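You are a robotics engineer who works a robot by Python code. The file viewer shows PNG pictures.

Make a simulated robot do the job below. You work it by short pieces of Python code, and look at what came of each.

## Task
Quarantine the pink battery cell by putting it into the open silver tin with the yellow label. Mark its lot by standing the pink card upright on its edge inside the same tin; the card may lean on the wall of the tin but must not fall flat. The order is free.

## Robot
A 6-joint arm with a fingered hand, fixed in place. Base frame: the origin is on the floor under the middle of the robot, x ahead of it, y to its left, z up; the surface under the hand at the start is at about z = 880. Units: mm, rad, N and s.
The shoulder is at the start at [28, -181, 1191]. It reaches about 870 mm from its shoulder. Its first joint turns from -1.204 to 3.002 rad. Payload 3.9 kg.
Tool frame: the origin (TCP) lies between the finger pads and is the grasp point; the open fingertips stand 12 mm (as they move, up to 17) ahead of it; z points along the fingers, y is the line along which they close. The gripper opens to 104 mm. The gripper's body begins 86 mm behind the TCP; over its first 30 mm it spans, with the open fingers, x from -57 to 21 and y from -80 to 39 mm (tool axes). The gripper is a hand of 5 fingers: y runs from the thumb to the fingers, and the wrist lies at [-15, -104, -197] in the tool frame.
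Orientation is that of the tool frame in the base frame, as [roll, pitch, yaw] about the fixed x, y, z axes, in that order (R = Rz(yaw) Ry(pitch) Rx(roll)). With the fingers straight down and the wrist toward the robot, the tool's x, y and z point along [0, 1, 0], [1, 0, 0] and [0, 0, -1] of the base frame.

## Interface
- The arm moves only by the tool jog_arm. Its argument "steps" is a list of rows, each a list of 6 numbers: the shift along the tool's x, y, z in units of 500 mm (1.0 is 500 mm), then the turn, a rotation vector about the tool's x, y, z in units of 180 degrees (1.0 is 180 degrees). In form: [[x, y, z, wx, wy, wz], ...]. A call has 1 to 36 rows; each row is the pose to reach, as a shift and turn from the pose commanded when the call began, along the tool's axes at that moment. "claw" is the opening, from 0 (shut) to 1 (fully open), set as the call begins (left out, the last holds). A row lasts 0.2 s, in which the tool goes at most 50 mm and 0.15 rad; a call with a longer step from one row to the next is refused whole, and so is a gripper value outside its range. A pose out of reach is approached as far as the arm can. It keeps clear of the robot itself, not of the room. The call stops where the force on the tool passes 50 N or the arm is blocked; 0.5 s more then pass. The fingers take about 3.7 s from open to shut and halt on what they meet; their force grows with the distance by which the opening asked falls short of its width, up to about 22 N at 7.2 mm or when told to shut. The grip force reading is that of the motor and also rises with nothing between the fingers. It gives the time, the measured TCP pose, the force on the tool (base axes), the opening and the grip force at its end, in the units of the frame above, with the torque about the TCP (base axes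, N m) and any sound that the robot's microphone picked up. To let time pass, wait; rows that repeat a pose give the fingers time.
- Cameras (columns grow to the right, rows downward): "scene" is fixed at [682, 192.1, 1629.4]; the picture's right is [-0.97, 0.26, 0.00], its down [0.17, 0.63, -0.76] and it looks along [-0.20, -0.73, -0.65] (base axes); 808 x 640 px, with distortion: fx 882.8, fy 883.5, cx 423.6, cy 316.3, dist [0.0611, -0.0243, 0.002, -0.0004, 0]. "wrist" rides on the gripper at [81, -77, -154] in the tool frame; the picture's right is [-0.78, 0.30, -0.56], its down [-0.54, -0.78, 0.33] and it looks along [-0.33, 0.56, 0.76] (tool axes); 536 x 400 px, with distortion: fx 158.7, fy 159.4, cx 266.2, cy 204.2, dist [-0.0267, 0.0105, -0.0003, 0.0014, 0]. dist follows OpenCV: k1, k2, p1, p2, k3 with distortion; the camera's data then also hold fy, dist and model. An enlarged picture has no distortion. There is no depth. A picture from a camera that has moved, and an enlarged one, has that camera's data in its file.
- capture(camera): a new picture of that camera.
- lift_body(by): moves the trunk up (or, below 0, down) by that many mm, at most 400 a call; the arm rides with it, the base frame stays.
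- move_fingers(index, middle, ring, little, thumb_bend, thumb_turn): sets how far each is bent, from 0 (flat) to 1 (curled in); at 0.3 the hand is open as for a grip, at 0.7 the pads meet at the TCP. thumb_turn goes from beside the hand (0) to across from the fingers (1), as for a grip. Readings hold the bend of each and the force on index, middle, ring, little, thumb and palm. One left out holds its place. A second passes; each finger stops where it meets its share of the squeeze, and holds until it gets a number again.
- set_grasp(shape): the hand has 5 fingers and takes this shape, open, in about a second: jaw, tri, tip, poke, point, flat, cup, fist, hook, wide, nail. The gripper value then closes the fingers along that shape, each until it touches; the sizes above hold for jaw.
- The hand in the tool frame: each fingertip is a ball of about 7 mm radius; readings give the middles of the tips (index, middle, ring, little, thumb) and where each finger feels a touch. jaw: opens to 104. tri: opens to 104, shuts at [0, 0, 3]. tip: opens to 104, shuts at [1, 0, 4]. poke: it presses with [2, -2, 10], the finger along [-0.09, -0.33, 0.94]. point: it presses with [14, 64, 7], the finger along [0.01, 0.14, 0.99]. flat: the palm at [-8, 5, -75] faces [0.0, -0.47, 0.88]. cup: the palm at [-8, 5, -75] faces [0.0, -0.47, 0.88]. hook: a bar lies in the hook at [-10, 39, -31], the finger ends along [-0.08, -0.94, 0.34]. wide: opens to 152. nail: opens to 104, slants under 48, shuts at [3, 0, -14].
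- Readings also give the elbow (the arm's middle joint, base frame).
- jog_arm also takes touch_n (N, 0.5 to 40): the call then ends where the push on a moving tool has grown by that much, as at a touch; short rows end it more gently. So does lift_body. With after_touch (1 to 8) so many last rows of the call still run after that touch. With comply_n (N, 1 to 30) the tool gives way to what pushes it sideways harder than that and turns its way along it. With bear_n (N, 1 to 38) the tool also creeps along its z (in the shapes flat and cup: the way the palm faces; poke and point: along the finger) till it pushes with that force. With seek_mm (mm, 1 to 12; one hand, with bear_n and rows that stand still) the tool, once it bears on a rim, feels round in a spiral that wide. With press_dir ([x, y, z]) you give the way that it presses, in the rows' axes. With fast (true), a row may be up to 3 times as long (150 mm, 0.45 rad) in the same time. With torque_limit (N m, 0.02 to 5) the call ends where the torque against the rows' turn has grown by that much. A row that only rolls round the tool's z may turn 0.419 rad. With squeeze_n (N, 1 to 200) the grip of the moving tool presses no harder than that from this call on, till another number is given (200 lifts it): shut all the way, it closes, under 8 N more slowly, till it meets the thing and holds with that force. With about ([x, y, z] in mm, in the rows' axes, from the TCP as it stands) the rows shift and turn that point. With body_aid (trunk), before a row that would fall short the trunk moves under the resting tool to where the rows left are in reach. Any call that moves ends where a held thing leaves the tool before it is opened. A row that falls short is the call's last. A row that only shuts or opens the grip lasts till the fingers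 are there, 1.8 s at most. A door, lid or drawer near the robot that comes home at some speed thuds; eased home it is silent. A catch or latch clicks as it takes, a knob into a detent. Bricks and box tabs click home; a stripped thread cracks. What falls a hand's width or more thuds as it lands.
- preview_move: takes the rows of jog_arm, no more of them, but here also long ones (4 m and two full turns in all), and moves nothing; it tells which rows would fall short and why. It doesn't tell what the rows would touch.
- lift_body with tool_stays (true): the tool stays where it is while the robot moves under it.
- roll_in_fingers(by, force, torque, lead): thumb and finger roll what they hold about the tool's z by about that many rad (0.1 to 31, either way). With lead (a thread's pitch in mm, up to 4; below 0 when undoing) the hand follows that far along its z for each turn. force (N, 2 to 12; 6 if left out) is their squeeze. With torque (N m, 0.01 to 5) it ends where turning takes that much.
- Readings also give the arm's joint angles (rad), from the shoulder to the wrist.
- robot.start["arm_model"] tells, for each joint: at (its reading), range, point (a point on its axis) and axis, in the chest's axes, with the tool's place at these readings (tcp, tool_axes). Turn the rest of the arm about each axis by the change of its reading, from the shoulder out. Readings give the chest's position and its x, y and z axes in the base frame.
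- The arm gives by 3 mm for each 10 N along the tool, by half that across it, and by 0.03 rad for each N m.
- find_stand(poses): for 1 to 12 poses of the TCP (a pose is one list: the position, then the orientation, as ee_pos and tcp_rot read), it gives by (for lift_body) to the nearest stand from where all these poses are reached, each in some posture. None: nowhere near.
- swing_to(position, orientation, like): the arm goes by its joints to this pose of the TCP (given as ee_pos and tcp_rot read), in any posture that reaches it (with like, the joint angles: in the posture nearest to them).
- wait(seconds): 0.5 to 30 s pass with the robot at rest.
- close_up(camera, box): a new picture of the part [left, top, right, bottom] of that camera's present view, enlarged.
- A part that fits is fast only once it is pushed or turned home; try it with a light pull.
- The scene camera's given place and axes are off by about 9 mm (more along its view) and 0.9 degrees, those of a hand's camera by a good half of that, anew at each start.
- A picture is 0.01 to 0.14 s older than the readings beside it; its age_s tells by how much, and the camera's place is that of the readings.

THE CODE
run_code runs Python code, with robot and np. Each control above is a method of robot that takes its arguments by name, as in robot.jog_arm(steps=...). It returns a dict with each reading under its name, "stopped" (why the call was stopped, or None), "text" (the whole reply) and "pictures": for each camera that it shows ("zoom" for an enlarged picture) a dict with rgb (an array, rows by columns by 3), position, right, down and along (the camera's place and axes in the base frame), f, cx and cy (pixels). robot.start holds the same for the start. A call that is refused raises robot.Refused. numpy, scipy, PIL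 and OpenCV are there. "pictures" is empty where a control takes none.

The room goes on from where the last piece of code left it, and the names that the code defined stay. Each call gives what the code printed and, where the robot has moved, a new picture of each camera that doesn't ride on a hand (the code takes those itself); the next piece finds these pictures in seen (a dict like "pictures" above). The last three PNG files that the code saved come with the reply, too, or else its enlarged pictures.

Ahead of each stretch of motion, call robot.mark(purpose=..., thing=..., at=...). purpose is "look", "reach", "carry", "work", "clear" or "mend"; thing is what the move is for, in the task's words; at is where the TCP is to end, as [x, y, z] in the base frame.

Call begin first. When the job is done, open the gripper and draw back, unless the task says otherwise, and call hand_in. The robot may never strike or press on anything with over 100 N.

Request:
begin()

```text
The code runs in /workdir/runs/start0.
clock: 0.0
ee_pos: [355.7, -496.5, 1261.6]
tcp_rot: [3.141, -0.001, 1.57]
wrist_force: [0.0, -0.2, 0.3]
torque: [-0.04, -0.01, 0.0]
opening: 103.7
finger_force: 0.1
shape: jaw
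bend: [0.3, 0.3, 0.3, 0.3, 0.3, 0.97]
finger forces: [0.0, 0.0, 0.1, 0.0, 0.1, 0.1]
fingertips: [[5.5, 58.5, 2.8], [-11.5, 58.6, 4.1], [-28.1, 60.4, -0.3], [-42.9, 57.0, -18.5], [-0.1, -58.4, 1.5]]
joint angles: [0.806, 1.768, 0.0, 1.869, 1.784, -1.602, 0.29]
elbow: [7.9, -506.6, 1258.8]
trunk travel left (down, up): [-298.0, 160.0]
chest position: [-11.1, -5.7, 1191.5]
chest axes: [[0.9977, 0.0005, -0.0684], [-0.0002, 1.0, 0.0042], [0.0684, -0.0042, 0.9977]]
at 0 s; pictures: scene
```

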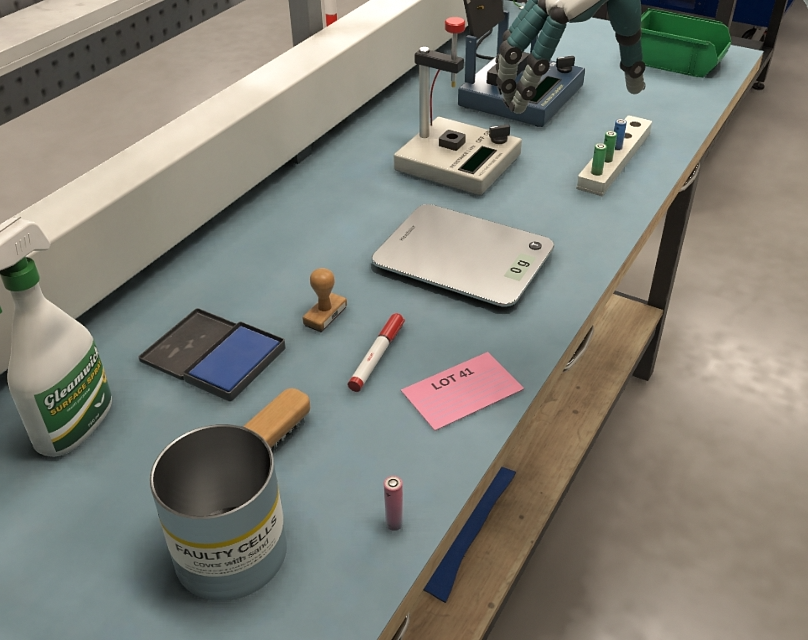

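```python
import numpy as np, cv2
from PIL import Image
print({k:v for k,v in robot.start.items() if k not in('pictures','text')})
P=robot.start['pictures']
for c in P:
    print(c,{k:v for k,v in P[c].items() if k!='rgb'})
a=robot.close_up(camera='scene',box=[360,320,560,480])
b=robot.close_up(camera='scene',box=[120,400,440,640])
w=robot.capture(camera='wrist')
Image.fromarray(a['pictures']['zoom']['rgb']).save('a.png')
Image.fromarray(b['pictures']['zoom']['rgb']).save('b.png')
Image.fromarray(w['pictures']['wrist']['rgb']).save('w.png')
for r in (a,b,w):
  for c in r['pictures']: print(c,r['pictures'][c]['rgb'].shape,{k:v for k,v in r['pictures'][c].items() if k!='rgb'})
```

```text
{'stopped': None, 'clock': 0.0, 'ee_pos': [355.7, -496.5, 1261.6], 'tcp_rot': [3.141, -0.001, 1.57], 'wrist_force': [0.0, -0.2, 0.3], 'torque': [-0.04, -0.01, 0.0], 'opening': 103.7, 'finger_force': 0.1, 'shape': 'jaw', 'bend': [0.3, 0.3, 0.3, 0.3, 0.3, 0.97], 'finger forces': [0.0, 0.0, 0.1, 0.0, 0.1, 0.1], 'fingertips': [[5.5, 58.5, 2.8], [-11.5, 58.6, 4.1], [-28.1, 60.4, -0.3], [-42.9, 57.0, -18.5], [-0.1, -58.4, 1.5]], 'joint angles': [0.806, 1.768, 0.0, 1.869, 1.784, -1.602, 0.29], 'elbow': [7.9, -506.6, 1258.8], 'trunk travel left (down, up)': [-298.0, 160.0], 'chest position': [-11.1, -5.7, 1191.5], 'chest axes': [[0.9977, 0.0005, -0.0684], [-0.0002, 1.0, 0.0042], [0.0684, -0.0042, 0.9977]], 'arm_model': {'at': [0.80687, 1.76732, 0.0, 1.86872, 1.78338, -1.60291, 0.29007], 'range': [[-1.15192, 2.96706], [-0.40143, 2.56563], [0.0, 0.0], [0.03491, 2.51327], [-2.86234, 2.86234], [-2.00713, 2.00713], [-3.00197, 3.00197]], 'point': [[39.8, -106.6, 1.5], [39.7, -176.3, 1.8], [25.7, -273.6, 15.6], [13.6, -500.6, 69.4], [83.8, -500.4, 142.7], [241.9, -499.6, 288.6], [278.0, -499.9, 247.0]],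 'axis': [[-0.0003, -1.0, 0.0042], [-0.6917, -0.0028, -0.7222], [0.0, 0.0, 0.0], [-0.7083, 0.1984, 0.6775], [0.7027, 0.2905, 0.6495], [0.2158, -0.9569, 0.1945], [0.6551, -0.0058, -0.7555]], 'slides': [False, False, False, False, False, False, False], 'tcp': [359.6, -486.0, 98.9], 'tool_axes': [[0.0004, 1.0, -0.0074], [0.9977, 0.0001, 0.0685], [0.0685, -0.0074, -0.9976]]}}
scene {'position': array([ 682. ,  192.1, 1629.4]), 'right': array([-0.9652,  0.2615,  0.    ]), 'down': array([ 0.1704,  0.6288, -0.7587]), 'along': array([-0.1984, -0.7323, -0.6514]), 'f': 882.8, 'cx': 423.6, 'cy': 316.3, 'fy': 883.5, 'dist': array([ 0.0611, -0.0243,  0.002 , -0.0004,  0.    ]), 'model': 'radial', 'age_s': 0.059}
wrist {'position': array([ 277. , -414.7, 1414.7]), 'right': array([ 0.297 , -0.7772,  0.5548]), 'down': array([-0.7773, -0.5342, -0.3324]), 'along': array([ 0.5547, -0.3324, -0.7628]), 'f': 158.7, 'cx': 266.2, 'cy': 204.2, 'fy': 159.4, 'dist': array([-0.0267,  0.0105, -0.0003,  0.0014,  0.    ]), 'model': 'radial', 'age_s': 0.045}
zoom (641, 808, 3) {'position': array([ 682. ,  192.1, 1629.4]), 'right': array([-0.9652,  0.2615,  0.    ]), 'down': array([ 0.1704,  0.6288, -0.7587]), 'along': array([-0.1984, -0.7323, -0.6514]), 'f': 3551.6, 'cx': 257.7, 'cy': -14.8, 'age_s': 0.059}
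zoom (641, 808, 3) {'position': array([ 682. ,  192.1, 1629.4]), 'right': array([-0.9652,  0.2615,  0.    ]), 'down': array([ 0.1704,  0.6288, -0.7587]), 'along': array([-0.1984, -0.7323, -0.6514]), 'f': 2246.4, 'cx': 766.2, 'cy': -192.3, 'age_s': 0.059}
wrist (400, 536, 3) {'position': array([ 277. , -414.7, 1414.7]), 'right': array([ 0.297 , -0.7772,  0.5548]), 'down': array([-0.7773, -0.5342, -0.3324]), 'along': array([ 0.5547, -0.3324, -0.7628]), 'f': 158.7, 'cx': 266.2, 'cy': 204.2, 'fy': 159.4, 'dist': array([-0.0267,  0.0105, -0.0003,  0.0014,  0.    ]), 'model': 'radial', 'age_s': 0.045}
at 0 s; pictures: a.png, b.png, w.png
```

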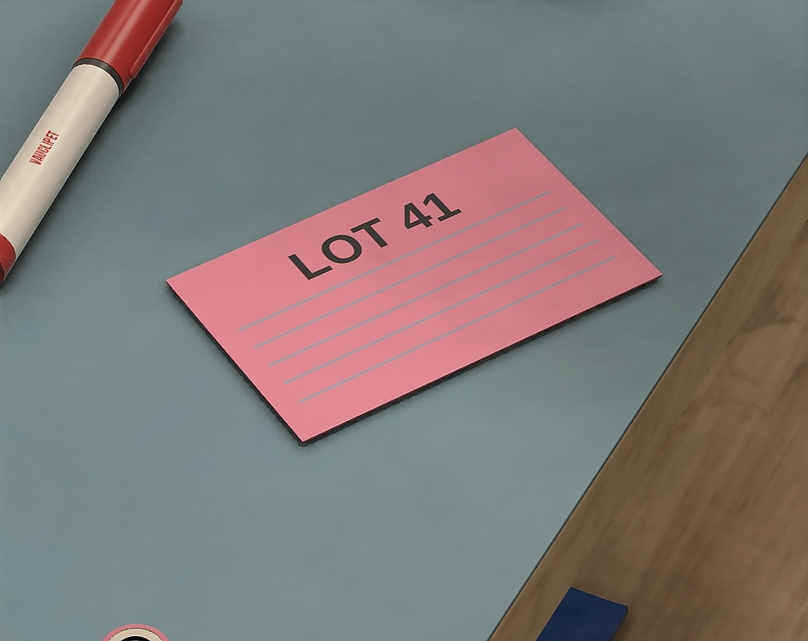

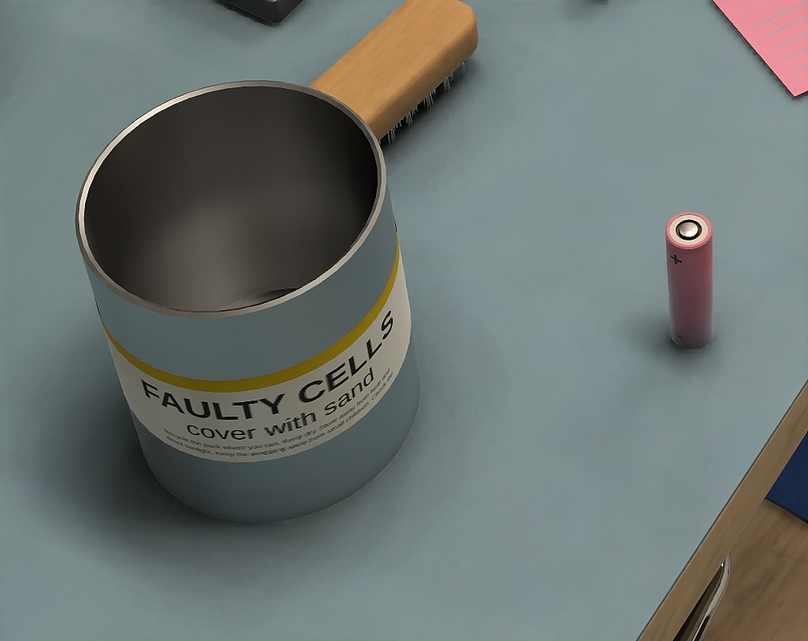

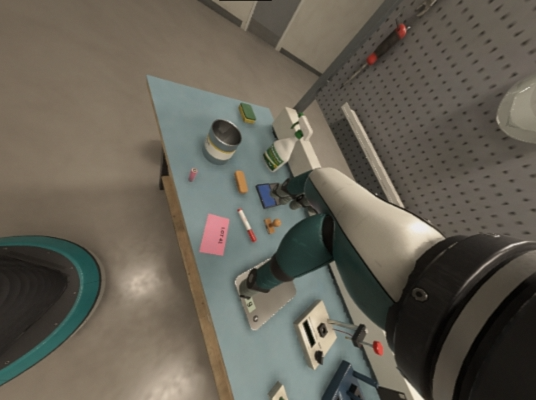

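```python
from scipy.spatial.transform import Rotation as Rot
def ray(p,u,v):
    fx=p['f'];fy=p.get('fy',fx)
    if 'dist' in p:
        K=np.array([[fx,0,p['cx']],[0,fy,p['cy']],[0,0,1]])
        x,y=cv2.undistortPoints(np.array([[[u,v]]],float),K,np.array(p['dist']))[0,0]
    else: x=(u-p['cx'])/fx;y=(v-p['cy'])/fy
    d=p['right']*x+p['down']*y+p['along']
    return np.array(p['position'],float),d/np.linalg.norm(d)
def onz(p,u,v,z=880):
    o,d=ray(p,u,v);return o+d*(z-o[2])/d[2]
def proj(p,X):
    X=np.atleast_2d(X)-p['position']
    C=np.stack([X@p['right'],X@p['down'],X@p['along']],1)
    fx=p['f'];fy=p.get('fy',fx)
    K=np.array([[fx,0,p['cx']],[0,fy,p['cy']],[0,0,1]])
    return cv2.projectPoints(C,np.zeros(3),np.zeros(3),K,np.array(p.get('dist',np.zeros(5))))[0][:,0]
def tri(*obs):
    A=np.zeros((3,3));b_=np.zeros(3);rs=[]
    for p,u,v in obs:
        o,d=ray(p,u,v);M=np.eye(3)-np.outer(d,d);A+=M;b_+=M@o;rs.append((o,M))
    X=np.linalg.solve(A,b_)
    return X,[np.linalg.norm(M@(X-o)) for o,M in rs]
np.set_printoptions(precision=2,suppress=True,linewidth=150)
pa=a['pictures']['zoom'];pb=b['pictures']['zoom'];pw0=w['pictures']['wrist'];ps0=P['scene']
C=np.array([onz(pa,*q,881) for q in [(166,280),(516,127),(662,275),(303,442)]])
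print(C,np.linalg.norm(C-np.roll(C,1,0),axis=1),C.mean(0))
print('edge',[onz(pa,*q) for q in [(808,153),(489,641)]],[onz(pb,*q) for q in [(808,396),(636,641)]],onz(ps0,762,52))
print('cell base front',onz(pb,691,349))
for z in (930,940,945,950):print('cell top',z,onz(pb,689,230,z), np.linalg.norm(onz(pb,666,230,z)-onz(pb,712,230,z)))
print('tin base',[onz(pb,*q) for q in [(150,470),(262,522),(418,415)]])
for z in (990,1000,1010,1020):
    pts=np.array([onz(pb,*q,z) for q in [(77,220),(258,81),(387,185),(205,319),(120,125),(340,103),(340,272),(110,288)]])
    A=np.c_[2*pts[:,:2],np.ones(len(pts))];s=np.linalg.lstsq(A,(pts[:,:2]**2).sum(1),rcond=None)[0]
    print(z,s[:2],np.sqrt(s[2]+s[0]**2+s[1]**2))
wz=robot.close_up(camera='wrist',box=[140,100,300,270])
pwz=wz['pictures']['zoom'];Image.fromarray(pwz['rgb']).save('wz.png')
print(pwz['rgb'].shape,proj(pwz,C))
```

```text
[[ 515.08 -527.47  881.  ]
 [ 394.59 -563.42  881.  ]
 [ 373.15 -491.16  881.  ]
 [ 493.35 -455.49  881.  ]] [ 75.19 125.74  75.37 125.39] [ 444.04 -509.38  881.  ]
edge [array([ 311.36, -529.85,  880.  ]), array([ 464.43, -375.2 ,  880.  ])] [array([ 530.61, -304.  ,  880.  ]), array([ 618.34, -220.99,  880.  ])] [ -397.92 -1247.28   880.  ]
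cell base front [ 569.68 -337.5   880.  ]
cell top 930 [ 564.68 -356.72  930.  ] 18.03678895294327
cell top 940 [ 566.35 -348.88  940.  ] 17.77889949121967
cell top 945 [ 567.19 -344.95  945.  ] 17.649954760357982
cell top 950 [ 568.03 -341.03  950.  ] 17.521010029496104
tin base [array([ 781.85, -337.69,  880.  ]), array([ 742.8, -304.1,  880. ]), array([ 679.62, -335.35,  880.  ])]
990 [ 731.41 -369.58] 55.80496929445578
1000 [ 730.64 -360.8 ] 54.932198426547906
1010 [ 729.87 -352.02] 54.059427558624556
1020 [ 729.1  -343.23] 53.18665669071657
(396, 536, 3) [[289.73 275.6 ]
 [275.11 357.85]
 [220.74 349.95]
 [241.92 263.29]]
at 0 s; pictures: wz.png
```

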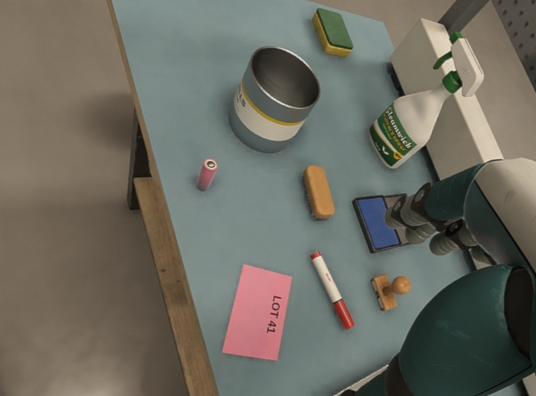

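```python
def zoom(cam,box,name=None):
    p=robot.close_up(camera=cam,box=[int(x) for x in box])['pictures']['zoom']
    if name: Image.fromarray(p['rgb']).save(name)
    return p
def Rof(r): return Rot.from_euler('xyz',r['tcp_rot']).as_matrix()
def tips(r): return np.array(r['ee_pos'])+np.array(r['fingertips'])@Rof(r).T
def draw(p,pts,name,rad=None,scale=1):
    im=cv2.resize(p['rgb'],None,fx=scale,fy=scale,interpolation=cv2.INTER_CUBIC).copy()
    for X,(u,v) in zip(np.atleast_2d(pts),proj(p,pts)):
        rr=2 if rad is None else int(scale*rad*p['f']/((X-p['position'])@p['along']))
        cv2.circle(im,(int(round((u+.5)*scale-.5)),int(round((v+.5)*scale-.5))),rr,(255,255,0),1)
    Image.fromarray(im).save(name)
ph0=zoom('scene',[480,0,680,158])
draw(ph0,tips(robot.start),'h.png',7)
print(proj(ph0,tips(robot.start)))
pw1=zoom('wrist',[170,112,270,187],'w1.png')
pw2=zoom('wrist',[170,195,270,270],'w2.png')
```

```text
[[132.15 403.29]
 [106.12 374.75]
 [ 75.83 325.53]
 [ 73.44 221.08]
 [607.2  325.27]]
at 0 s; pictures: h.png, w1.png, w2.png
```

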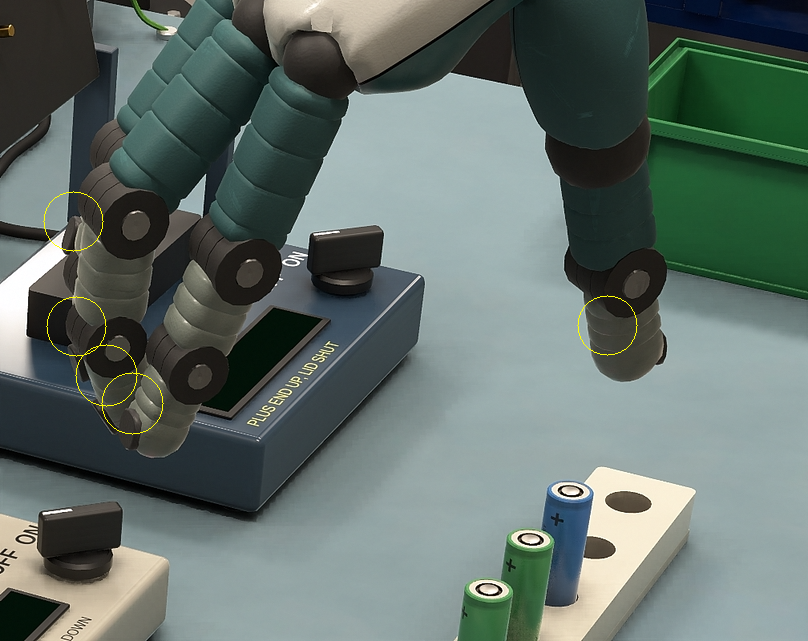

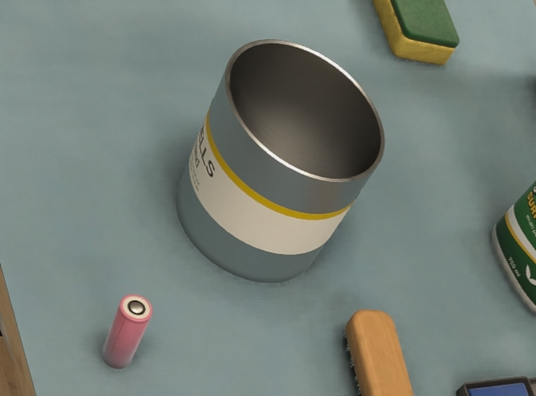

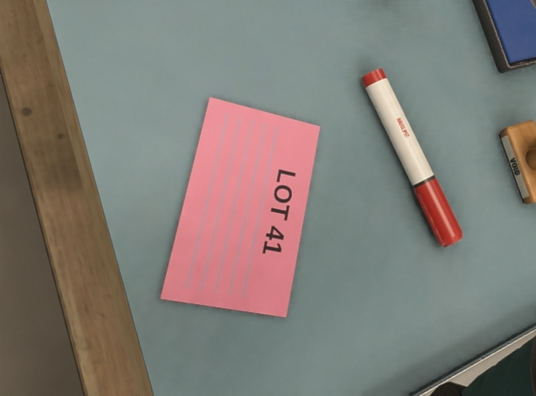

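```python
from scipy.optimize import least_squares
st=robot.start
OBS=[]  # (picture, toolR or None, kind/name, u, v, sigma)
def add(p,r,name,uv,s): OBS.append((p,None if r is None else Rof(r),name,np.array(uv,float),s))
for i,q in enumerate([(166,280),(516,127),(662,275),(303,442)]): add(pa,None,('card',i),q,1.5)
for i,q in enumerate([(320,126),(286.5,317),(160.5,298.5),(209.5,97)]): add(pw2,st,('card',i),q,.7)
add(pb,None,('cell',),(689,230),1.5);add(pw1,st,('cell',),(136,307.5),.8)
add(ph0,None,('fix',tips(st)[0]),(161,426),6);add(ph0,None,('fix',tips(st)[4]),(627,348),6)
for q in [(76,218),(258,80),(387,185),(205,319)]: add(pb,None,('rim',),q,2)
for q in [(224,80),(270,39),(385,142),(337,182)]: add(pw1,st,('rim',),q,1)
for q in [(262,522)]: add(pb,None,('base',),q,3)
for q in [(270,282),(177,205)]: add(pw1,st,('base',),q,2)
for q in [(808,153),(489,641)]: add(pa,None,('edge',),q,3)
for q in [(808,396),(636,641)]: add(pb,None,('edge',),q,3)
for q in [(47,0),(153,395)]: add(pw2,st,('edge',),q,1.5)
def corr(p,Rt,x):
    q=dict(p)
    if Rt is None: dp=x[0:3];dR=Rot.from_rotvec(x[3:6]).as_matrix()
    else: dp=Rt@x[6:9];dR=Rot.from_rotvec(Rt@x[9:12]).as_matrix()
    q['position']=p['position']+dp
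    for k in('right','down','along'): q[k]=dR@p[k]
    return q
def cardpts(cx,cy,th,L,W,z):
    u=np.array([np.cos(th),np.sin(th),0]);v=np.array([-u[1],u[0],0]);c=np.array([cx,cy,z])
    return np.array([c+u*L/2-v*W/2,c-u*L/2-v*W/2,c-u*L/2+v*W/2,c+u*L/2+v*W/2])
# x: 0-11 cams,12 table z,13-17 card,18-20 cell top,21-24 tin x,y,z,r,25-26 edge
def res(x):
    R=list(x[0:3]/6)+list(x[3:6]/.009)+list(x[6:9]/3.3)+list(x[9:12]/.005)+[(x[12]-880)/5]
    cp=cardpts(*x[13:18],x[12]+1.5)
    for p,Rt,n,uv,s in OBS:
        q=corr(p,Rt,x)
        if n[0] in('card','cell','fix'):
            X={'card':lambda:cp[n[1]],'cell':lambda:x[18:21],'fix':lambda:n[1]}[n[0]]()
            R+=list((proj(q,X)[0]-uv)/s)
        else:
            X=onz(q,*uv,x[23] if n[0]=='rim' else x[12]);k=q['f']/np.linalg.norm(X-q['position'])
            if n[0]=='edge': R.append((X[0]*np.cos(x[25])+X[1]*np.sin(x[25])-x[26])*k/s)
            else: R.append((np.linalg.norm(X[:2]-x[21:23])-x[24])*k/s)
    return np.array(R+EXTRA(x))
EXTRA=lambda x:[]
x0=np.r_[np.zeros(12),880,444,-509,.29,125,75,567,-345,945,730,-352,1010,54,-.785,595]
def solve():
    global X,cov
    s=least_squares(res,x0,x_scale='jac');X=s.x;cov=np.linalg.inv(s.jac.T@s.jac);sd=np.sqrt(np.diag(cov))
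    print('cost',s.cost,len(s.fun));print('scene',X[:3],np.degrees(X[3:6]),'wrist',X[6:9],np.degrees(X[9:12]))
    print('table',X[12],sd[12],'card',X[13:18],sd[13:18]);print('cell',X[18:21],sd[18:21],'tin',X[21:25],sd[21:25],'edge',np.degrees(X[25]),X[26],sd[26])
    return s
s=solve();print(s.fun)
AM=st['arm_model'];q0=np.array(AM['at']);RG=np.array(AM['range'])
def chest(r): return np.array(r['chest position']),np.array(r['chest axes']).T
def fk(q,ch,full=False):
    R=np.eye(3);t=np.zeros(3);pts=[]
    for i in range(7):
        p=np.array(AM['point'][i]);pts.append(R@p+t)
        Ri=Rot.from_rotvec(np.array(AM['axis'][i])*(q[i]-q0[i])).as_matrix()
        t=t+R@(p-Ri@p);R=R@Ri
    p=ch[0]+ch[1]@(R@np.array(AM['tcp'])+t);Rt=ch[1]@R@np.array(AM['tool_axes']).T
    if full: return p,Rt,np.array(pts)@ch[1].T+ch[0]
    return p,Rt
print(fk(q0,chest(st),True))
pwt=zoom('wrist',[220,150,420,300]);draw(pwt,tips(st),'wt.png',7,1.5)
```

```text
cost 8.285806474238866 54
scene [7.85 0.74 4.03] [-0.1   0.21 -0.02] wrist [-2.36  3.85  2.53] [-0.11 -0.02 -0.2 ]
table 881.3091954574498 3.601891975895419 card [ 447.38 -513.92    0.29  126.82   76.03] [2.03 3.38 0.   0.9  0.64]
cell [ 571.36 -348.75  945.88] [2.2  3.01 3.23] tin [ 735.51 -360.35 1005.62   54.72] [2.7  3.29 3.01 0.44] edge -44.6998909227621 599.0987530574895 2.187738894807487
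[ 1.31  0.12  0.67 -0.2   0.42 -0.04 -0.72  1.17  0.77 -0.4  -0.07 -0.7   0.26 -0.38 -0.28 -0.   -0.04  0.71 -0.05 -0.08  0.36 -0.12  0.26 -0.27
 -0.6   0.32  0.07  0.14  0.26  0.29  0.18  0.25 -0.1  -0.8  -0.11 -0.01  0.14 -0.04 -0.02  0.06 -0.02  0.41 -0.23  0.27 -0.27  0.07  0.05 -0.5
  0.39  0.23 -2.41  0.81  1.04 -0.42]
(array([ 354.53, -491.94, 1263.53]), array([[-0.,  1.,  0.],
       [ 1.,  0., -0.],
       [-0.,  0., -1.]]), array([[  28.73, -112.29, 1189.83],
       [  28.67, -181.99, 1189.84],
       [  15.66, -279.35, 1204.16],
       [   7.32, -506.58, 1257.71],
       [  82.37, -506.66, 1326.04],
       [ 250.08, -506.39, 1460.79],
       [ 283.26, -506.5 , 1416.82]]))
at 0 s; pictures: wt.png
```

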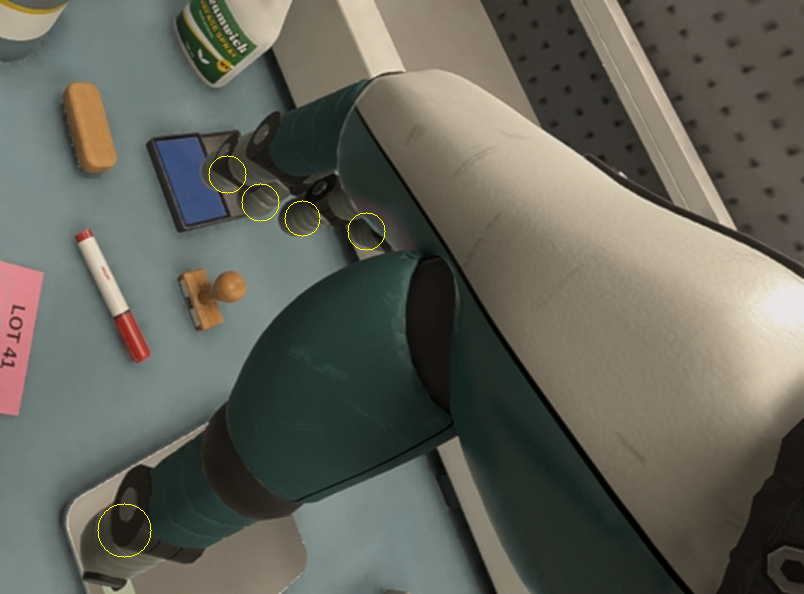

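```python
IDX=[0,1,3,4,5,6]
def Rt(az,pitch=90,roll=0):
    # fingers point at azimuth az, pitch below horizontal (90 = down, y along az); roll about tool z
    a_,p_=np.radians([az,pitch]);h=np.array([np.cos(a_),np.sin(a_),0]);up=np.array([0,0,1.])
    z=h*np.cos(p_)-up*np.sin(p_);y=h*np.sin(p_)+up*np.cos(p_)
    return np.c_[np.cross(y,z),y,z]@Rot.from_rotvec([0,0,np.radians(roll)]).as_matrix()
def ik(p,R,ch,seed):
    def f(v):
        q=np.zeros(7);q[IDX]=v;pp,RR=fk(q,ch)
        return np.r_[pp-p,200*Rot.from_matrix(RR@R.T).as_rotvec()]
    s=least_squares(f,np.clip(np.array(seed)[IDX],RG[IDX,0]+1e-3,RG[IDX,1]-1e-3),bounds=(RG[IDX,0],RG[IDX,1]),max_nfev=60)
    q=np.zeros(7);q[IDX]=s.x;return q,np.linalg.norm(s.fun)
def allik(p,R,ch,n=14):
    rng=np.random.default_rng(0);out=[]
    for k in range(n):
        q,e=ik(np.array(p,float),R,ch,q0 if k==0 else rng.uniform(RG[:,0],RG[:,1]))
        if e<1 and not any(np.abs(q-o).max()<.05 for o in out): out.append(q)
    return out
def eul(R): return Rot.from_matrix(R).as_euler('xyz').tolist()
ch0=chest(st)
for nm,p,R in [('cell',[571,-349,938],Rt(0)),('tin',[735,-360,980],Rt(0)),('card',[460,-510,892],Rt(16.6)),('slid',[400,-510,892],Rt(-45))]+[(f'pinch {az} {pt}',[350,-470,882],Rt(az,pt)) for az in(-45,-20,0) for pt in (0,20,35)]:
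    print(nm,robot.find_stand(poses=[list(p)+eul(R)])['text'])
    for q in allik(p,R,ch0): print('   ',q,'elbow',fk(q,ch0,True)[2][3],'wrist',fk(q,ch0,True)[2][5])
```

```text
cell by: 0.0
    [ 0.64  0.4   0.    1.74  0.4  -1.66  0.07] elbow [ 219.48 -311.14  950.39] wrist [ 466.56 -364.05 1135.22]
    [-0.77  2.42  0.    1.54 -0.54  0.11  2.96] elbow [ 234.56 -399.37 1334.19] wrist [ 466.6  -364.03 1135.25]
    [-0.75  2.41  0.    1.77  0.54 -0.14  1.88] elbow [ 229.   -402.99 1336.5 ] wrist [ 466.6  -364.05 1135.25]
tin by: -200.0
    [ 1.36  0.22  0.    0.56  0.19 -1.22 -0.2 ] elbow [ 347.06 -254.66 1128.32] wrist [ 630.56 -375.04 1177.22]
    [ 1.39  0.41  0.    0.39 -2.79  1.13  2.72] elbow [ 329.8  -314.58 1143.19] wrist [ 630.61 -375.03 1177.25]
card by: 0.0
    [-0.02  1.36  0.    1.71  1.47 -0.88 -0.2 ] elbow [  52.79 -505.84 1119.46] wrist [ 364.21 -554.25 1089.22]
    [ 0.13  1.24  0.    1.27 -1.5   1.01  2.44] elbow [  65.21 -495.48 1085.91] wrist [ 364.25 -554.24 1089.25]
slid by: 100.0
pinch -45 0 by: 0.0
    [-0.38  0.57  0.    1.47 -1.98 -1.36  2.52] elbow [ -66.47 -359.47  925.59] wrist [ 199.89 -341.16  777.6 ]
    [-0.42  0.43  0.    1.87  1.12  1.21 -0.97] elbow [ -86.17 -319.74  910.17] wrist [ 199.93 -341.17  777.56]
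pinch -45 20 by: 0.0
    [-0.54  0.65  0.    1.78 -1.58 -1.16  2.23] elbow [ -97.48 -381.36  955.92] wrist [ 183.05 -324.33  851.36]
    [-0.58  0.74  0.    2.2   1.78  1.26 -1.31] elbow [ -96.14 -404.47  976.99] wrist [ 183.09 -324.32  851.32]
pinch -45 35 by: 0.0
    [-0.62  0.75  0.    1.98 -1.19 -1.13  1.99] elbow [-101.48 -407.28  983.23] wrist [ 182.77 -324.06  909.61]
    [-0.65  1.15  0.    2.34  2.31  1.51 -1.31] elbow [ -38.49 -483.48 1067.41] wrist [ 182.8  -324.03  909.57]
pinch -20 0 by: 0.0
    [-0.5   0.79  0.    1.39 -2.1  -1.34  2.99] elbow [ -71.63 -417.04  977.53] wrist [ 159.51 -416.66  777.6 ]
    [-0.54  0.63  0.    1.77  0.97  1.18 -0.46] elbow [ -99.68 -376.54  953.08] wrist [ 159.54 -416.67  777.56]
pinch -20 20 by: 0.0
    [-0.79  1.05  0.    1.68 -1.69 -1.18  2.78] elbow [ -76.69 -469.08 1059.98] wrist [ 137.13 -408.52  851.36]
    [-0.87  1.12  0.    2.11  1.65  1.26 -0.78] elbow [ -68.48 -480.52 1081.06] wrist [ 137.15 -408.52  851.31]
pinch -20 35 by: 100.0
pinch 0 0 by: 0.0
    [-0.52  0.72  0.    1.55  0.72  1.25  0.01] elbow [ -84.21 -400.44  966.42] wrist [ 152.78 -485.04  777.56]
    [-0.48  0.91  0.    1.24 -2.3  -1.41 -2.88] elbow [ -51.81 -443.83 1001.83] wrist [ 152.75 -485.01  777.6 ]
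pinch 0 20 by: 0.0
    [-1.01  1.3   0.    1.92  1.38  1.29 -0.35] elbow [ -35.2  -500.82 1121.5 ] wrist [ 128.96 -485.03  851.31]
pinch 0 35 by: 100.0
at 0 s; pictures: scene
```

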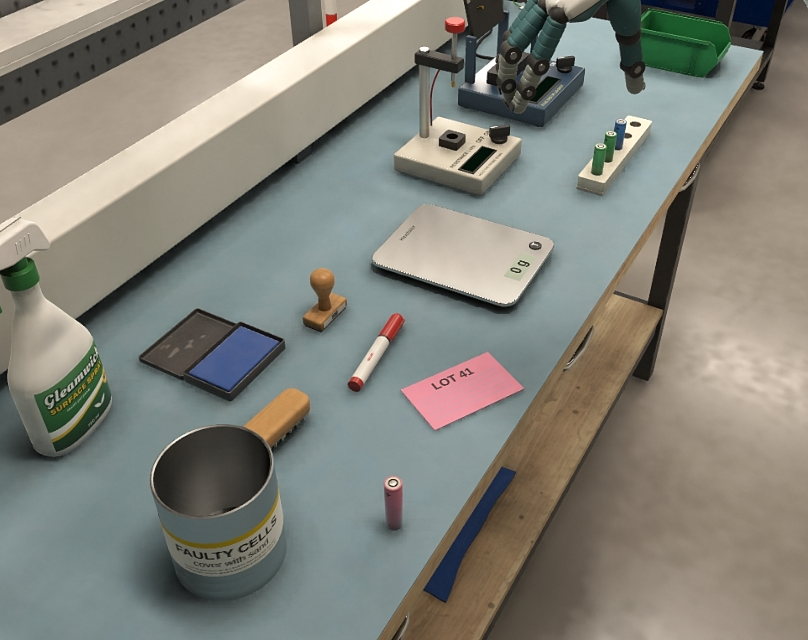

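```python
def ontool(p,r,u,v,xt):
    o,d=ray(corr(p,None,X),u,v);R=Rof(r);o=R.T@(o-np.array(r['ee_pos']));d=R.T@d
    return o+d*(xt-o[0])/d[0]
for nm,uv,xt in [('iMCP',(312,66),10),('iPIP',(251,273),16),('iDIP',(200,377),15),('itip',(161,426),5.5),('mPIP',(136,226),-3),('mDIP',(118,348),-4),('tIP',(641,290),9),('tMCP',(598,145),0),('ttip',(627,348),0)]:
    print(nm,ontool(ph0,st,*uv,xt))
for az in (10,0,-15,-30):
  for pt in (90,82,75):
    R=Rt(az,pt);off=R@np.array([17,-5,0])
    ps=[list(np.array([735,-360,z])+off)+eul(R) for z in (1090,955)]
    print(az,pt,robot.find_stand(poses=ps)['text'],[ik(np.array(p[:3]),R,ch0,[1.2,.3,0,.9,.2,-1.3,-.2]) for p in ps],robot.find_stand(poses=[[571,-349,938]+eul(R)])['text'])
```

```text
iMCP [ 10.    31.85 -78.08]
iPIP [ 16.    43.72 -36.27]
iDIP [ 15.    52.97 -12.8 ]
itip [ 5.5  57.34  3.03]
mPIP [ -3.    63.44 -40.89]
mDIP [ -4.    65.21 -12.21]
tIP [  9.   -54.24 -17.62]
tMCP [ -0.   -42.72 -48.93]
ttip [  0.   -58.32   1.15]
10 90 by: None [(array([ 1.58,  0.22,  0.  ,  0.48,  0.25, -1.4 , -0.36]), np.float64(3.631584230657681e-13)), (array([ 1.29,  0.23,  0.  ,  0.63,  0.31, -1.26, -0.37]), np.float64(1.2106965850840985e-13))] by: 0.0
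10 82 by: -100.0 [(array([ 1.37,  0.26,  0.  ,  0.88,  0.35, -1.44, -0.31]), np.float64(6.614232098063039e-13)), (array([ 1.11,  0.26,  0.  ,  0.92,  0.4 , -1.24, -0.34]), np.float64(4.771690341676261e-13))] by: 0.0
10 75 by: -100.0 [(array([ 1.24,  0.29,  0.  ,  1.08,  0.42, -1.39, -0.27]), np.float64(4.427074460475424e-13)), (array([ 1.  ,  0.29,  0.  ,  1.08,  0.47, -1.16, -0.32]), np.float64(7.35107774870713e-13))] by: 0.0
0 90 by: None [(array([ 1.52,  0.19,  0.  ,  0.59,  0.13, -1.41, -0.16]), np.float64(2.46507131591364e-13)), (array([ 1.25,  0.2 ,  0.  ,  0.7 ,  0.18, -1.24, -0.16]), np.float64(6.469718286510832e-13))] by: 0.0
0 82 by: -100.0 [(array([ 1.33,  0.22,  0.  ,  0.93,  0.19, -1.42, -0.13]), np.float64(2.7040576104874926e-13)), (array([ 1.08,  0.22,  0.  ,  0.96,  0.23, -1.21, -0.13]), np.float64(3.5435040469946507e-13))] by: 0.0
0 75 by: -100.0 [(array([ 1.21,  0.24,  0.  ,  1.12,  0.23, -1.37, -0.1 ]), np.float64(1.0429823388072218e-12)), (array([ 0.97,  0.24,  0.  ,  1.12,  0.26, -1.13, -0.11]), np.float64(8.173622260814848e-13))] by: 0.0
-15 90 by: None [(array([ 1.51,  0.15,  0.  ,  0.58, -0.06, -1.38,  0.12]), np.float64(7.070286590321316e-13)), (array([ 1.24,  0.15,  0.  ,  0.68, -0.03, -1.22,  0.14]), np.float64(3.865940125198926e-13))] by: 0.0
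-15 82 by: -100.0 [(array([ 1.33,  0.15,  0.  ,  0.91, -0.05, -1.39,  0.13]), np.float64(4.799773853311731e-13)), (array([ 1.08,  0.15,  0.  ,  0.93, -0.04, -1.18,  0.17]), np.float64(4.882005795837729e-13))] by: 0.0
-15 75 by: -100.0 [(array([ 1.21,  0.15,  0.  ,  1.09, -0.06, -1.34,  0.14]), np.float64(1.7160478870549027e-13)), (array([ 0.98,  0.15,  0.  ,  1.08, -0.06, -1.1 ,  0.19]), np.float64(6.247985911866433e-13))] by: 0.0
-30 90 by: None [(array([ 1.57,  0.1 ,  0.  ,  0.43, -0.25, -1.33,  0.41]), np.float64(2.289265052980915e-12)), (array([ 1.29,  0.1 ,  0.  ,  0.55, -0.24, -1.18,  0.46]), np.float64(1.635207033106759e-13))] by: 0.0
-30 82 by: -100.0 [(array([ 1.37,  0.09,  0.  ,  0.78, -0.29, -1.36,  0.4 ]), np.float64(1.3436044124431059e-13)), (array([ 1.13,  0.09,  0.  ,  0.81, -0.3 , -1.16,  0.48]), np.float64(3.674731516586329e-13))] by: 0.0
-30 75 by: -200.0 [(array([ 1.25,  0.08,  0.  ,  0.96, -0.34, -1.31,  0.4 ]), np.float64(1.721111277765229e-13)), (array([ 1.02,  0.08,  0.  ,  0.95, -0.37, -1.09,  0.51]), np.float64(4.889322105187963e-12))] by: 0.0
at 0 s; pictures: scene
```

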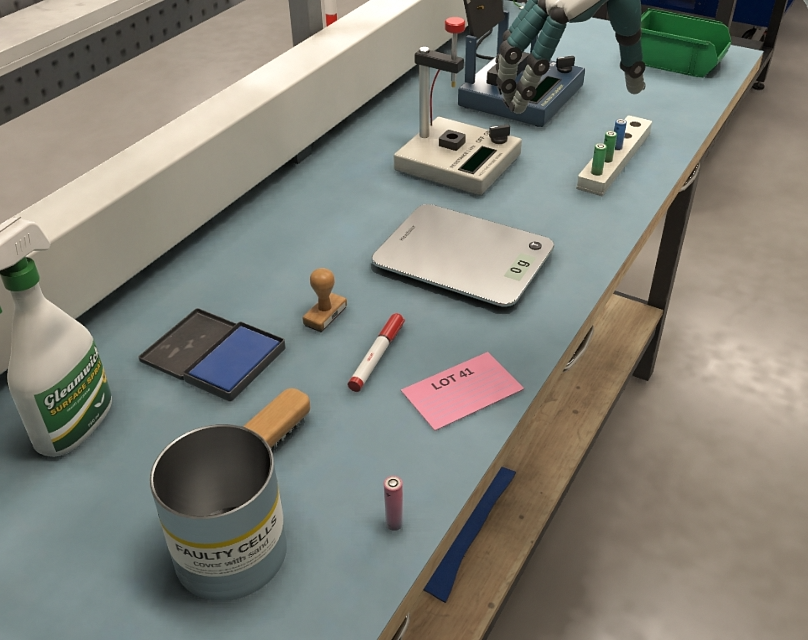

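```python
cur=dict(st)
CMD=[np.array(st['ee_pos'],float),Rof(st)]
def row(p,R,base=None):
    p0,R0=base or CMD
    return list(R0.T@(np.array(p,float)-p0)/500)+list(Rot.from_matrix(R0.T@R).as_rotvec()/np.pi)
def prev(*poses):
    return robot.preview_move(steps=[row(p,R) for p,R in poses])['text']
for az,pt in [(0,90),(10,90),(0,82),(10,82),(10,75),(25,80)]:
    R=Rt(az,pt);off=R@np.array([17,-5,0])
    print(az,pt,prev(([571,-349,1050],R),([571,-349,938],R),([571,-349,1090],R),(np.array([735,-360,1090])+off,R),(np.array([735,-360,955])+off,R)))
```

```text
0 90 would fall short: row 3, 4, 5 (row 3: joint 2 at its end (1 is at the shoulder); short by 40.0 mm and 0.017 rad; another posture of the arm reaches the last pose; with body_aid the robot looks for a place from which the rows are in reach)
fingertips at the last pose, as now bent (base frame): [[786.0, -336.0, 954.0], [788.0, -353.0, 953.0], [788.0, -370.0, 957.0], [786.0, -385.0, 976.0], [670.0, -342.0, 955.0]]
10 90 would fall short: row 1, 2, 3, 4, 5 (row 1: joint 2 at its end (1 is at the shoulder); short by 47.0 mm and 0.017 rad; another posture of the arm reaches the last pose; with body_aid the robot looks for a place from which the rows are in reach)
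fingertips at the last pose, as now bent (base frame): [[782.0, -327.0, 954.0], [786.0, -343.0, 953.0], [789.0, -360.0, 957.0], [789.0, -375.0, 976.0], [668.0, -353.0, 955.0]]
0 82 every row is in reach
fingertips at the last pose, as now bent (base frame): [[786.0, -336.0, 961.0], [787.0, -353.0, 961.0], [787.0, -370.0, 965.0], [782.0, -385.0, 983.0], [670.0, -342.0, 946.0]]
10 82 every row is in reach
fingertips at the last pose, as now bent (base frame): [[782.0, -327.0, 961.0], [786.0, -343.0, 961.0], [788.0, -360.0, 964.0], [786.0, -376.0, 983.0], [668.0, -353.0, 946.0]]
10 75 would fall short: row 1 (row 1: the arm can't take that pose from this posture; short by 311.0 mm and 0.279 rad; another posture of the arm reaches the last pose; with body_aid the robot looks for a place from which the rows are in reach)
fingertips at the last pose, as now bent (base frame): [[781.0, -327.0, 968.0], [785.0, -343.0, 967.0], [787.0, -360.0, 971.0], [783.0, -376.0, 989.0], [670.0, -353.0, 939.0]]
25 80 would fall short: row 1 (row 1: the arm can't take that pose from this posture; short by 287.0 mm and 0.401 rad; another posture of the arm reaches the last pose; with body_aid the robot looks for a place from which the rows are in reach)
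fingertips at the last pose, as now bent (base frame): [[772.0, -315.0, 963.0], [780.0, -330.0, 962.0], [786.0, -346.0, 966.0], [788.0, -362.0, 985.0], [670.0, -370.0, 944.0]]
at 0 s; pictures: scene
```

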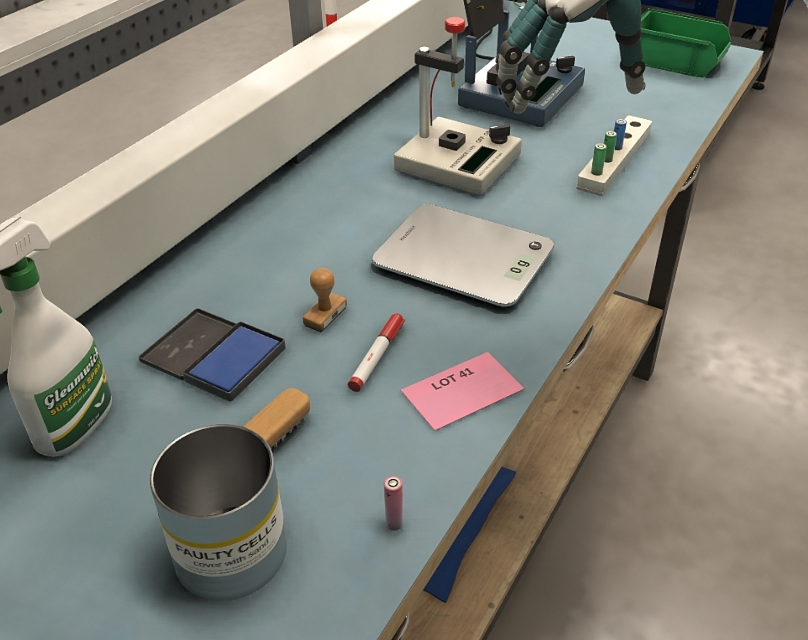

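```python
pe=zoom('scene',[440,260,700,466],'e.png')
pwe=zoom('wrist',[130,170,260,330],'we.png')
print('duct',[onz(corr(ps0,None,X),*q)for q in [(300,165),(80,320),(410,85)]],'bottle',onz(corr(ps0,None,X),70,425))
for az,pt in [(0,90),(0,85)]:
    R=Rt(az,pt)
    q1,e=ik(np.array([571,-347,1010.]),R,ch0,[.7,.4,0,1.7,.4,-1.7,0]);print(q1,e)
    for s_ in np.linspace(0,1,6):
        p,RR,pts=fk(q0+(q1-q0)*s_,ch0,True);print(p,RR[:,2],pts[3])
n=np.array([np.cos(X[25]),np.sin(X[25]),0]);tE=np.array([-n[1],n[0],0])
for cx in (420,447,475):
  for th in (-15,-30):
    cy=(X[26]+25-cx*n[0])/n[1];c=np.array([cx,cy,882]);u=np.array([np.cos(np.radians(th)),np.sin(np.radians(th)),0])
    ps=c+u*22+[0,0,11];print(cx,cy,th,'slide',robot.find_stand(poses=[list(ps)+eul(Rt(th))])['text'],ik(ps,Rt(th),ch0,[.3,.8,0,1.9,.9,-1.4,.3]))
    for pt in (0,15,30):
        pp=c-u*54;print('    pinch',pt,robot.find_stand(poses=[list(pp)+eul(Rt(th,pt)),list(pp-u*40)+eul(Rt(th,pt))])['text'],allik(pp,Rt(th,pt),ch0,6))
```

```text
duct [array([  552.11, -1078.65,   880.  ]), array([ 887.91, -766.37,  880.  ]), array([  305.21, -1313.36,   880.  ])] bottle [ 894.4  -578.92  880.  ]
[ 0.8   0.4   0.    1.76  0.42 -1.83  0.08] 2.563213657354791e-13
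[ 354.53 -491.94 1263.53] [ 0. -0. -1.] [   7.32 -506.58 1257.71]
[ 410.63 -504.2  1212.45] [ 0.03 -0.02 -1.  ] [  67.85 -511.97 1191.16]
[ 464.54 -495.35 1157.55] [ 0.05 -0.03 -1.  ] [ 126.89 -492.91 1125.79]
[ 511.82 -465.11 1102.61] [ 0.06 -0.02 -1.  ] [ 180.09 -450.83 1066.47]
[ 548.45 -414.7  1051.93] [ 0.04 -0.01 -1.  ] [ 223.54 -388.83 1017.6 ]
[ 571. -347. 1010.] [ 0.  0. -1.] [ 254.06 -311.52  982.84]
[ 0.73  0.44  0.    1.84  0.44 -1.74  0.11] 2.454729896078913e-13
[ 354.53 -491.94 1263.53] [ 0. -0. -1.] [   7.32 -506.58 1257.71]
[ 412.45 -499.19 1210.79] [ 0.04 -0.02 -1.  ] [  66.25 -512.14 1192.43]
[ 466.76 -486.92 1155.8 ] [ 0.07 -0.03 -1.  ] [ 122.1  -494.54 1126.58]
[ 513.4  -455.98 1101.79] [ 0.09 -0.03 -1.  ] [ 171.01 -455.02 1064.88]
[ 548.99 -408.35 1052.09] [ 0.1  -0.02 -1.  ] [ 209.81 -396.34 1011.89]
[ 571. -347. 1010.] [ 0.09  0.   -1.  ] [ 236.12 -322.62  971.64]
420 -462.8454502569277 -15 slide by: 100.0 (array([-0.23,  1.41,  0.  ,  2.02,  0.78, -0.95,  0.93]), np.float64(9.380641206301974))
    pinch 0 by: 0.0 [array([-0.49,  0.59,  0.  ,  1.74,  0.86,  1.11, -0.37])]
    pinch 15 by: 0.0 [array([-0.66,  0.96,  0.  ,  1.61, -1.9 , -1.13,  2.88]), array([-0.72,  0.9 ,  0.  ,  2.03,  1.37,  1.05, -0.68])]
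    pinch 30 by: 0.0 [array([-0.94,  1.29,  0.  ,  1.8 , -1.46, -1.17,  2.74])]
420 -462.8454502569277 -30 slide by: 0.0 (array([-0.24,  1.37,  0.  ,  2.06,  0.64, -1.1 ,  1.21]), np.float64(0.7558595959204623))
    pinch 0 by: 0.0 [array([-0.4 ,  0.62,  0.  ,  1.48, -2.11, -1.26,  2.73]), array([-0.43,  0.43,  0.  ,  1.84,  0.96,  1.08, -0.72])]
    pinch 15 by: 0.0 [array([-0.54,  0.71,  0.  ,  1.7 , -1.82, -1.07,  2.52]), array([-0.59,  0.67,  0.  ,  2.12,  1.49,  1.02, -1.06])]
    pinch 30 by: 0.0 [array([-0.65,  0.83,  0.  ,  1.9 , -1.43, -0.98,  2.27]), array([-0.7 ,  1.08,  0.  ,  2.3 ,  2.06,  1.25, -1.21])]
447 -435.5611121829206 -15 slide by: 0.0 (array([ 0.09,  0.98,  0.  ,  2.01,  0.66, -1.3 ,  0.64]), np.float64(1.0672321146168367e-13))
    pinch 0 by: 0.0 [array([-0.38,  0.71,  0.  ,  1.42, -2.25, -1.21,  3.  ]), array([-0.41,  0.49,  0.  ,  1.75,  0.78,  1.02, -0.39])]
    pinch 15 by: 0.0 [array([-0.55,  0.85,  0.  ,  1.64, -1.97, -1.  ,  2.82]), array([-0.6 ,  0.76,  0.  ,  2.05,  1.33,  0.89, -0.76])]
    pinch 30 by: 0.0 [array([-0.71,  1.06,  0.  ,  1.82, -1.56, -0.91,  2.6 ]), array([-0.79,  1.26,  0.  ,  2.23,  1.95,  1.14, -0.95])]
447 -435.5611121829206 -30 slide by: 0.0 (array([ 0.16,  0.83,  0.  ,  2.  ,  0.43, -1.5 ,  0.79]), np.float64(2.1339613558240126e-12))
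    pinch 0 by: 0.0 [array([-0.32,  0.53,  0.  ,  1.48, -2.19, -1.19,  2.69]), array([-0.35,  0.32,  0.  ,  1.83,  0.87,  0.99, -0.73])]
    pinch 15 by: 0.0 [array([-0.44,  0.59,  0.  ,  1.7 , -1.89, -0.97,  2.45]), array([-0.48,  0.52,  0.  ,  2.12,  1.45,  0.89, -1.15])]
    pinch 30 by: 0.0 [array([-0.51,  0.65,  0.  ,  1.9 , -1.48, -0.84,  2.12])]
475 -407.26624306913544 -15 slide by: 0.0 (array([ 0.28,  0.7 ,  0.  ,  1.95,  0.48, -1.49,  0.47]), np.float64(1.270032622865459e-13))
    pinch 0 by: 0.0 [array([-0.29,  0.62,  0.  ,  1.43, -2.33, -1.13,  2.97]), array([-0.32,  0.38,  0.  ,  1.73,  0.69,  0.93, -0.4 ])]
    pinch 15 by: 0.0 [array([-0.43,  0.74,  0.  ,  1.65, -2.04, -0.88,  2.76]), array([-0.48,  0.61,  0.  ,  2.05,  1.29,  0.74, -0.84])]
    pinch 30 by: 0.0 [array([-0.54,  0.87,  0.  ,  1.83, -1.62, -0.72,  2.46]), array([-0.59,  1.03,  0.  ,  2.24,  1.99,  0.9 , -1.17])]
475 -407.26624306913544 -30 slide by: 0.0 (array([ 0.33,  0.58,  0.  ,  1.93,  0.25, -1.61,  0.62]), np.float64(2.8084604850644466e-11))
    pinch 0 by: 0.0 [array([-0.23,  0.44,  0.  ,  1.47, -2.26, -1.13,  2.66]), array([-0.26,  0.21,  0.  ,  1.79,  0.77,  0.93, -0.73])]
    pinch 15 by: 0.0 [array([-0.34,  0.48,  0.  ,  1.69, -1.97, -0.89,  2.4 ]), array([-0.38,  0.37,  0.  ,  2.1 ,  1.39,  0.76, -1.22])]
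    pinch 30 by: 0.0 [array([-0.38,  0.48,  0.  ,  1.88, -1.52, -0.73,  1.98])]
at 0 s; pictures: scene, e.png, we.png
```

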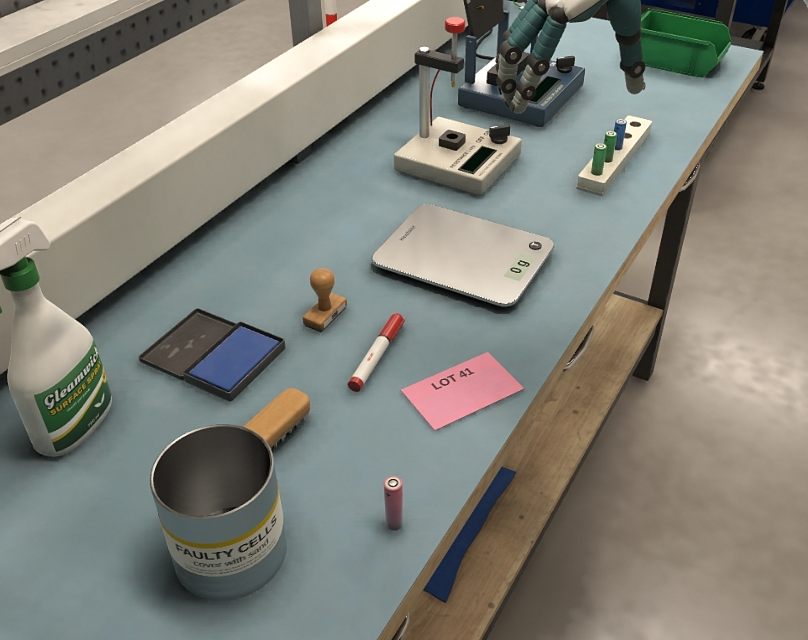

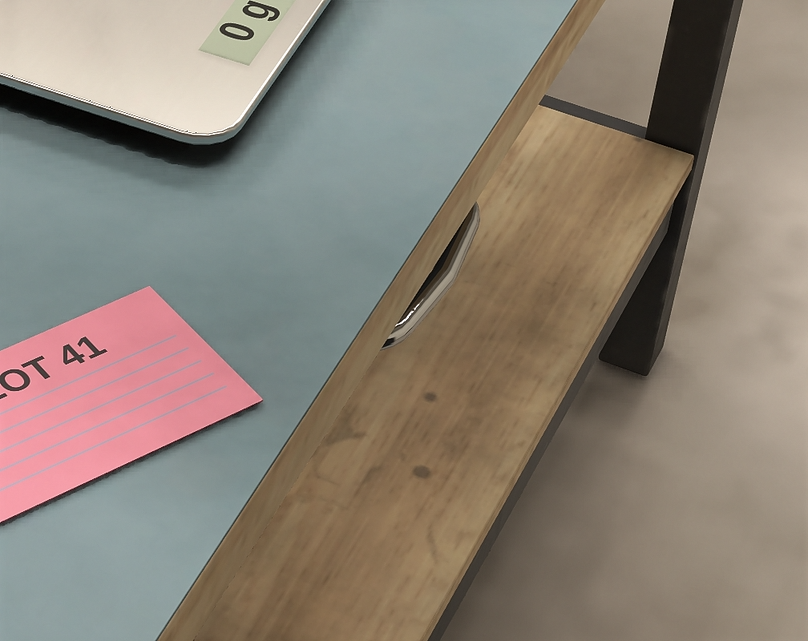

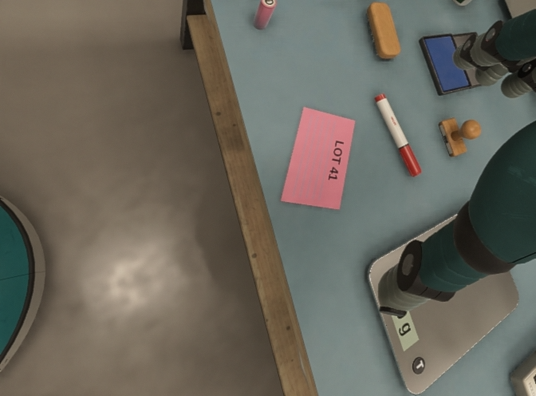

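```python
def show(r):
    global cur
    cur=r
    for k in ('stopped','clock','ee_pos','tcp_rot','wrist_force','torque','opening','finger_force','finger forces','fingertips','joint angles','chest position'): print(k,r.get(k))
    for k in r:
        if k not in st and k not in('text',): print(k,r[k])
RC=Rt(0,85)
robot.mark(purpose='reach',thing='pink battery cell',at=[571,-346,942])
r1=robot.swing_to(position=[569,-346,1000],orientation=eul(RC),like=[.72,.44,0,1.84,.44,-1.72,.11])
show(r1);CMD=[np.array([569,-346,1000.]),RC]
pw3=robot.capture(camera='wrist')['pictures']['wrist'];Image.fromarray(pw3['rgb']).save('w.png')
def zat(cam,pfull,Xp,wd,name=None):
    u,v=proj(pfull,Xp)[0];H,W=pfull['rgb'].shape[:2];ht=wd*H/W
    l=np.clip(u-wd/2,0,W-wd);t=np.clip(v-ht/2,0,H-ht)
    return zoom(cam,[l,t,l+wd,t+ht],name)
pw3c=zat('wrist',pw3,[571,-349,915],90,'w1.png')
ps1=zat('scene',ps0,[571,-355,1010],300,'s1.png')
print(proj(corr(pw3c,Rof(r1),X),X[18:21]),proj(corr(ps1,None,X),tips(r1)))
```

```text
stopped None
clock 4.3
ee_pos [568.4, -346.3, 1000.3]
tcp_rot [3.055, -0.002, 1.572]
wrist_force [0.1, -0.4, -0.1]
torque [-0.04, 0.0, 0.0]
opening 103.7
finger_force 0.0
finger forces [0.1, 0.0, 0.0, 0.0, 0.1, 0.1]
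fingertips [[5.5, 58.5, 2.8], [-11.5, 58.6, 4.1], [-28.1, 60.4, -0.3], [-42.9, 57.0, -18.5], [-0.1, -58.4, 1.5]]
joint angles [0.698, 0.436, 0.0, 1.857, 0.442, -1.728, 0.119]
chest position [-9.2, -3.9, 1193.5]
[[316.99 182.38]] [[270.31 408.08]
 [260.63 374.04]
 [246.98 331.39]
 [249.76 263.78]
 [591.88 346.32]]
at 4 s; pictures: scene, w.png, w1.png, s1.png
```

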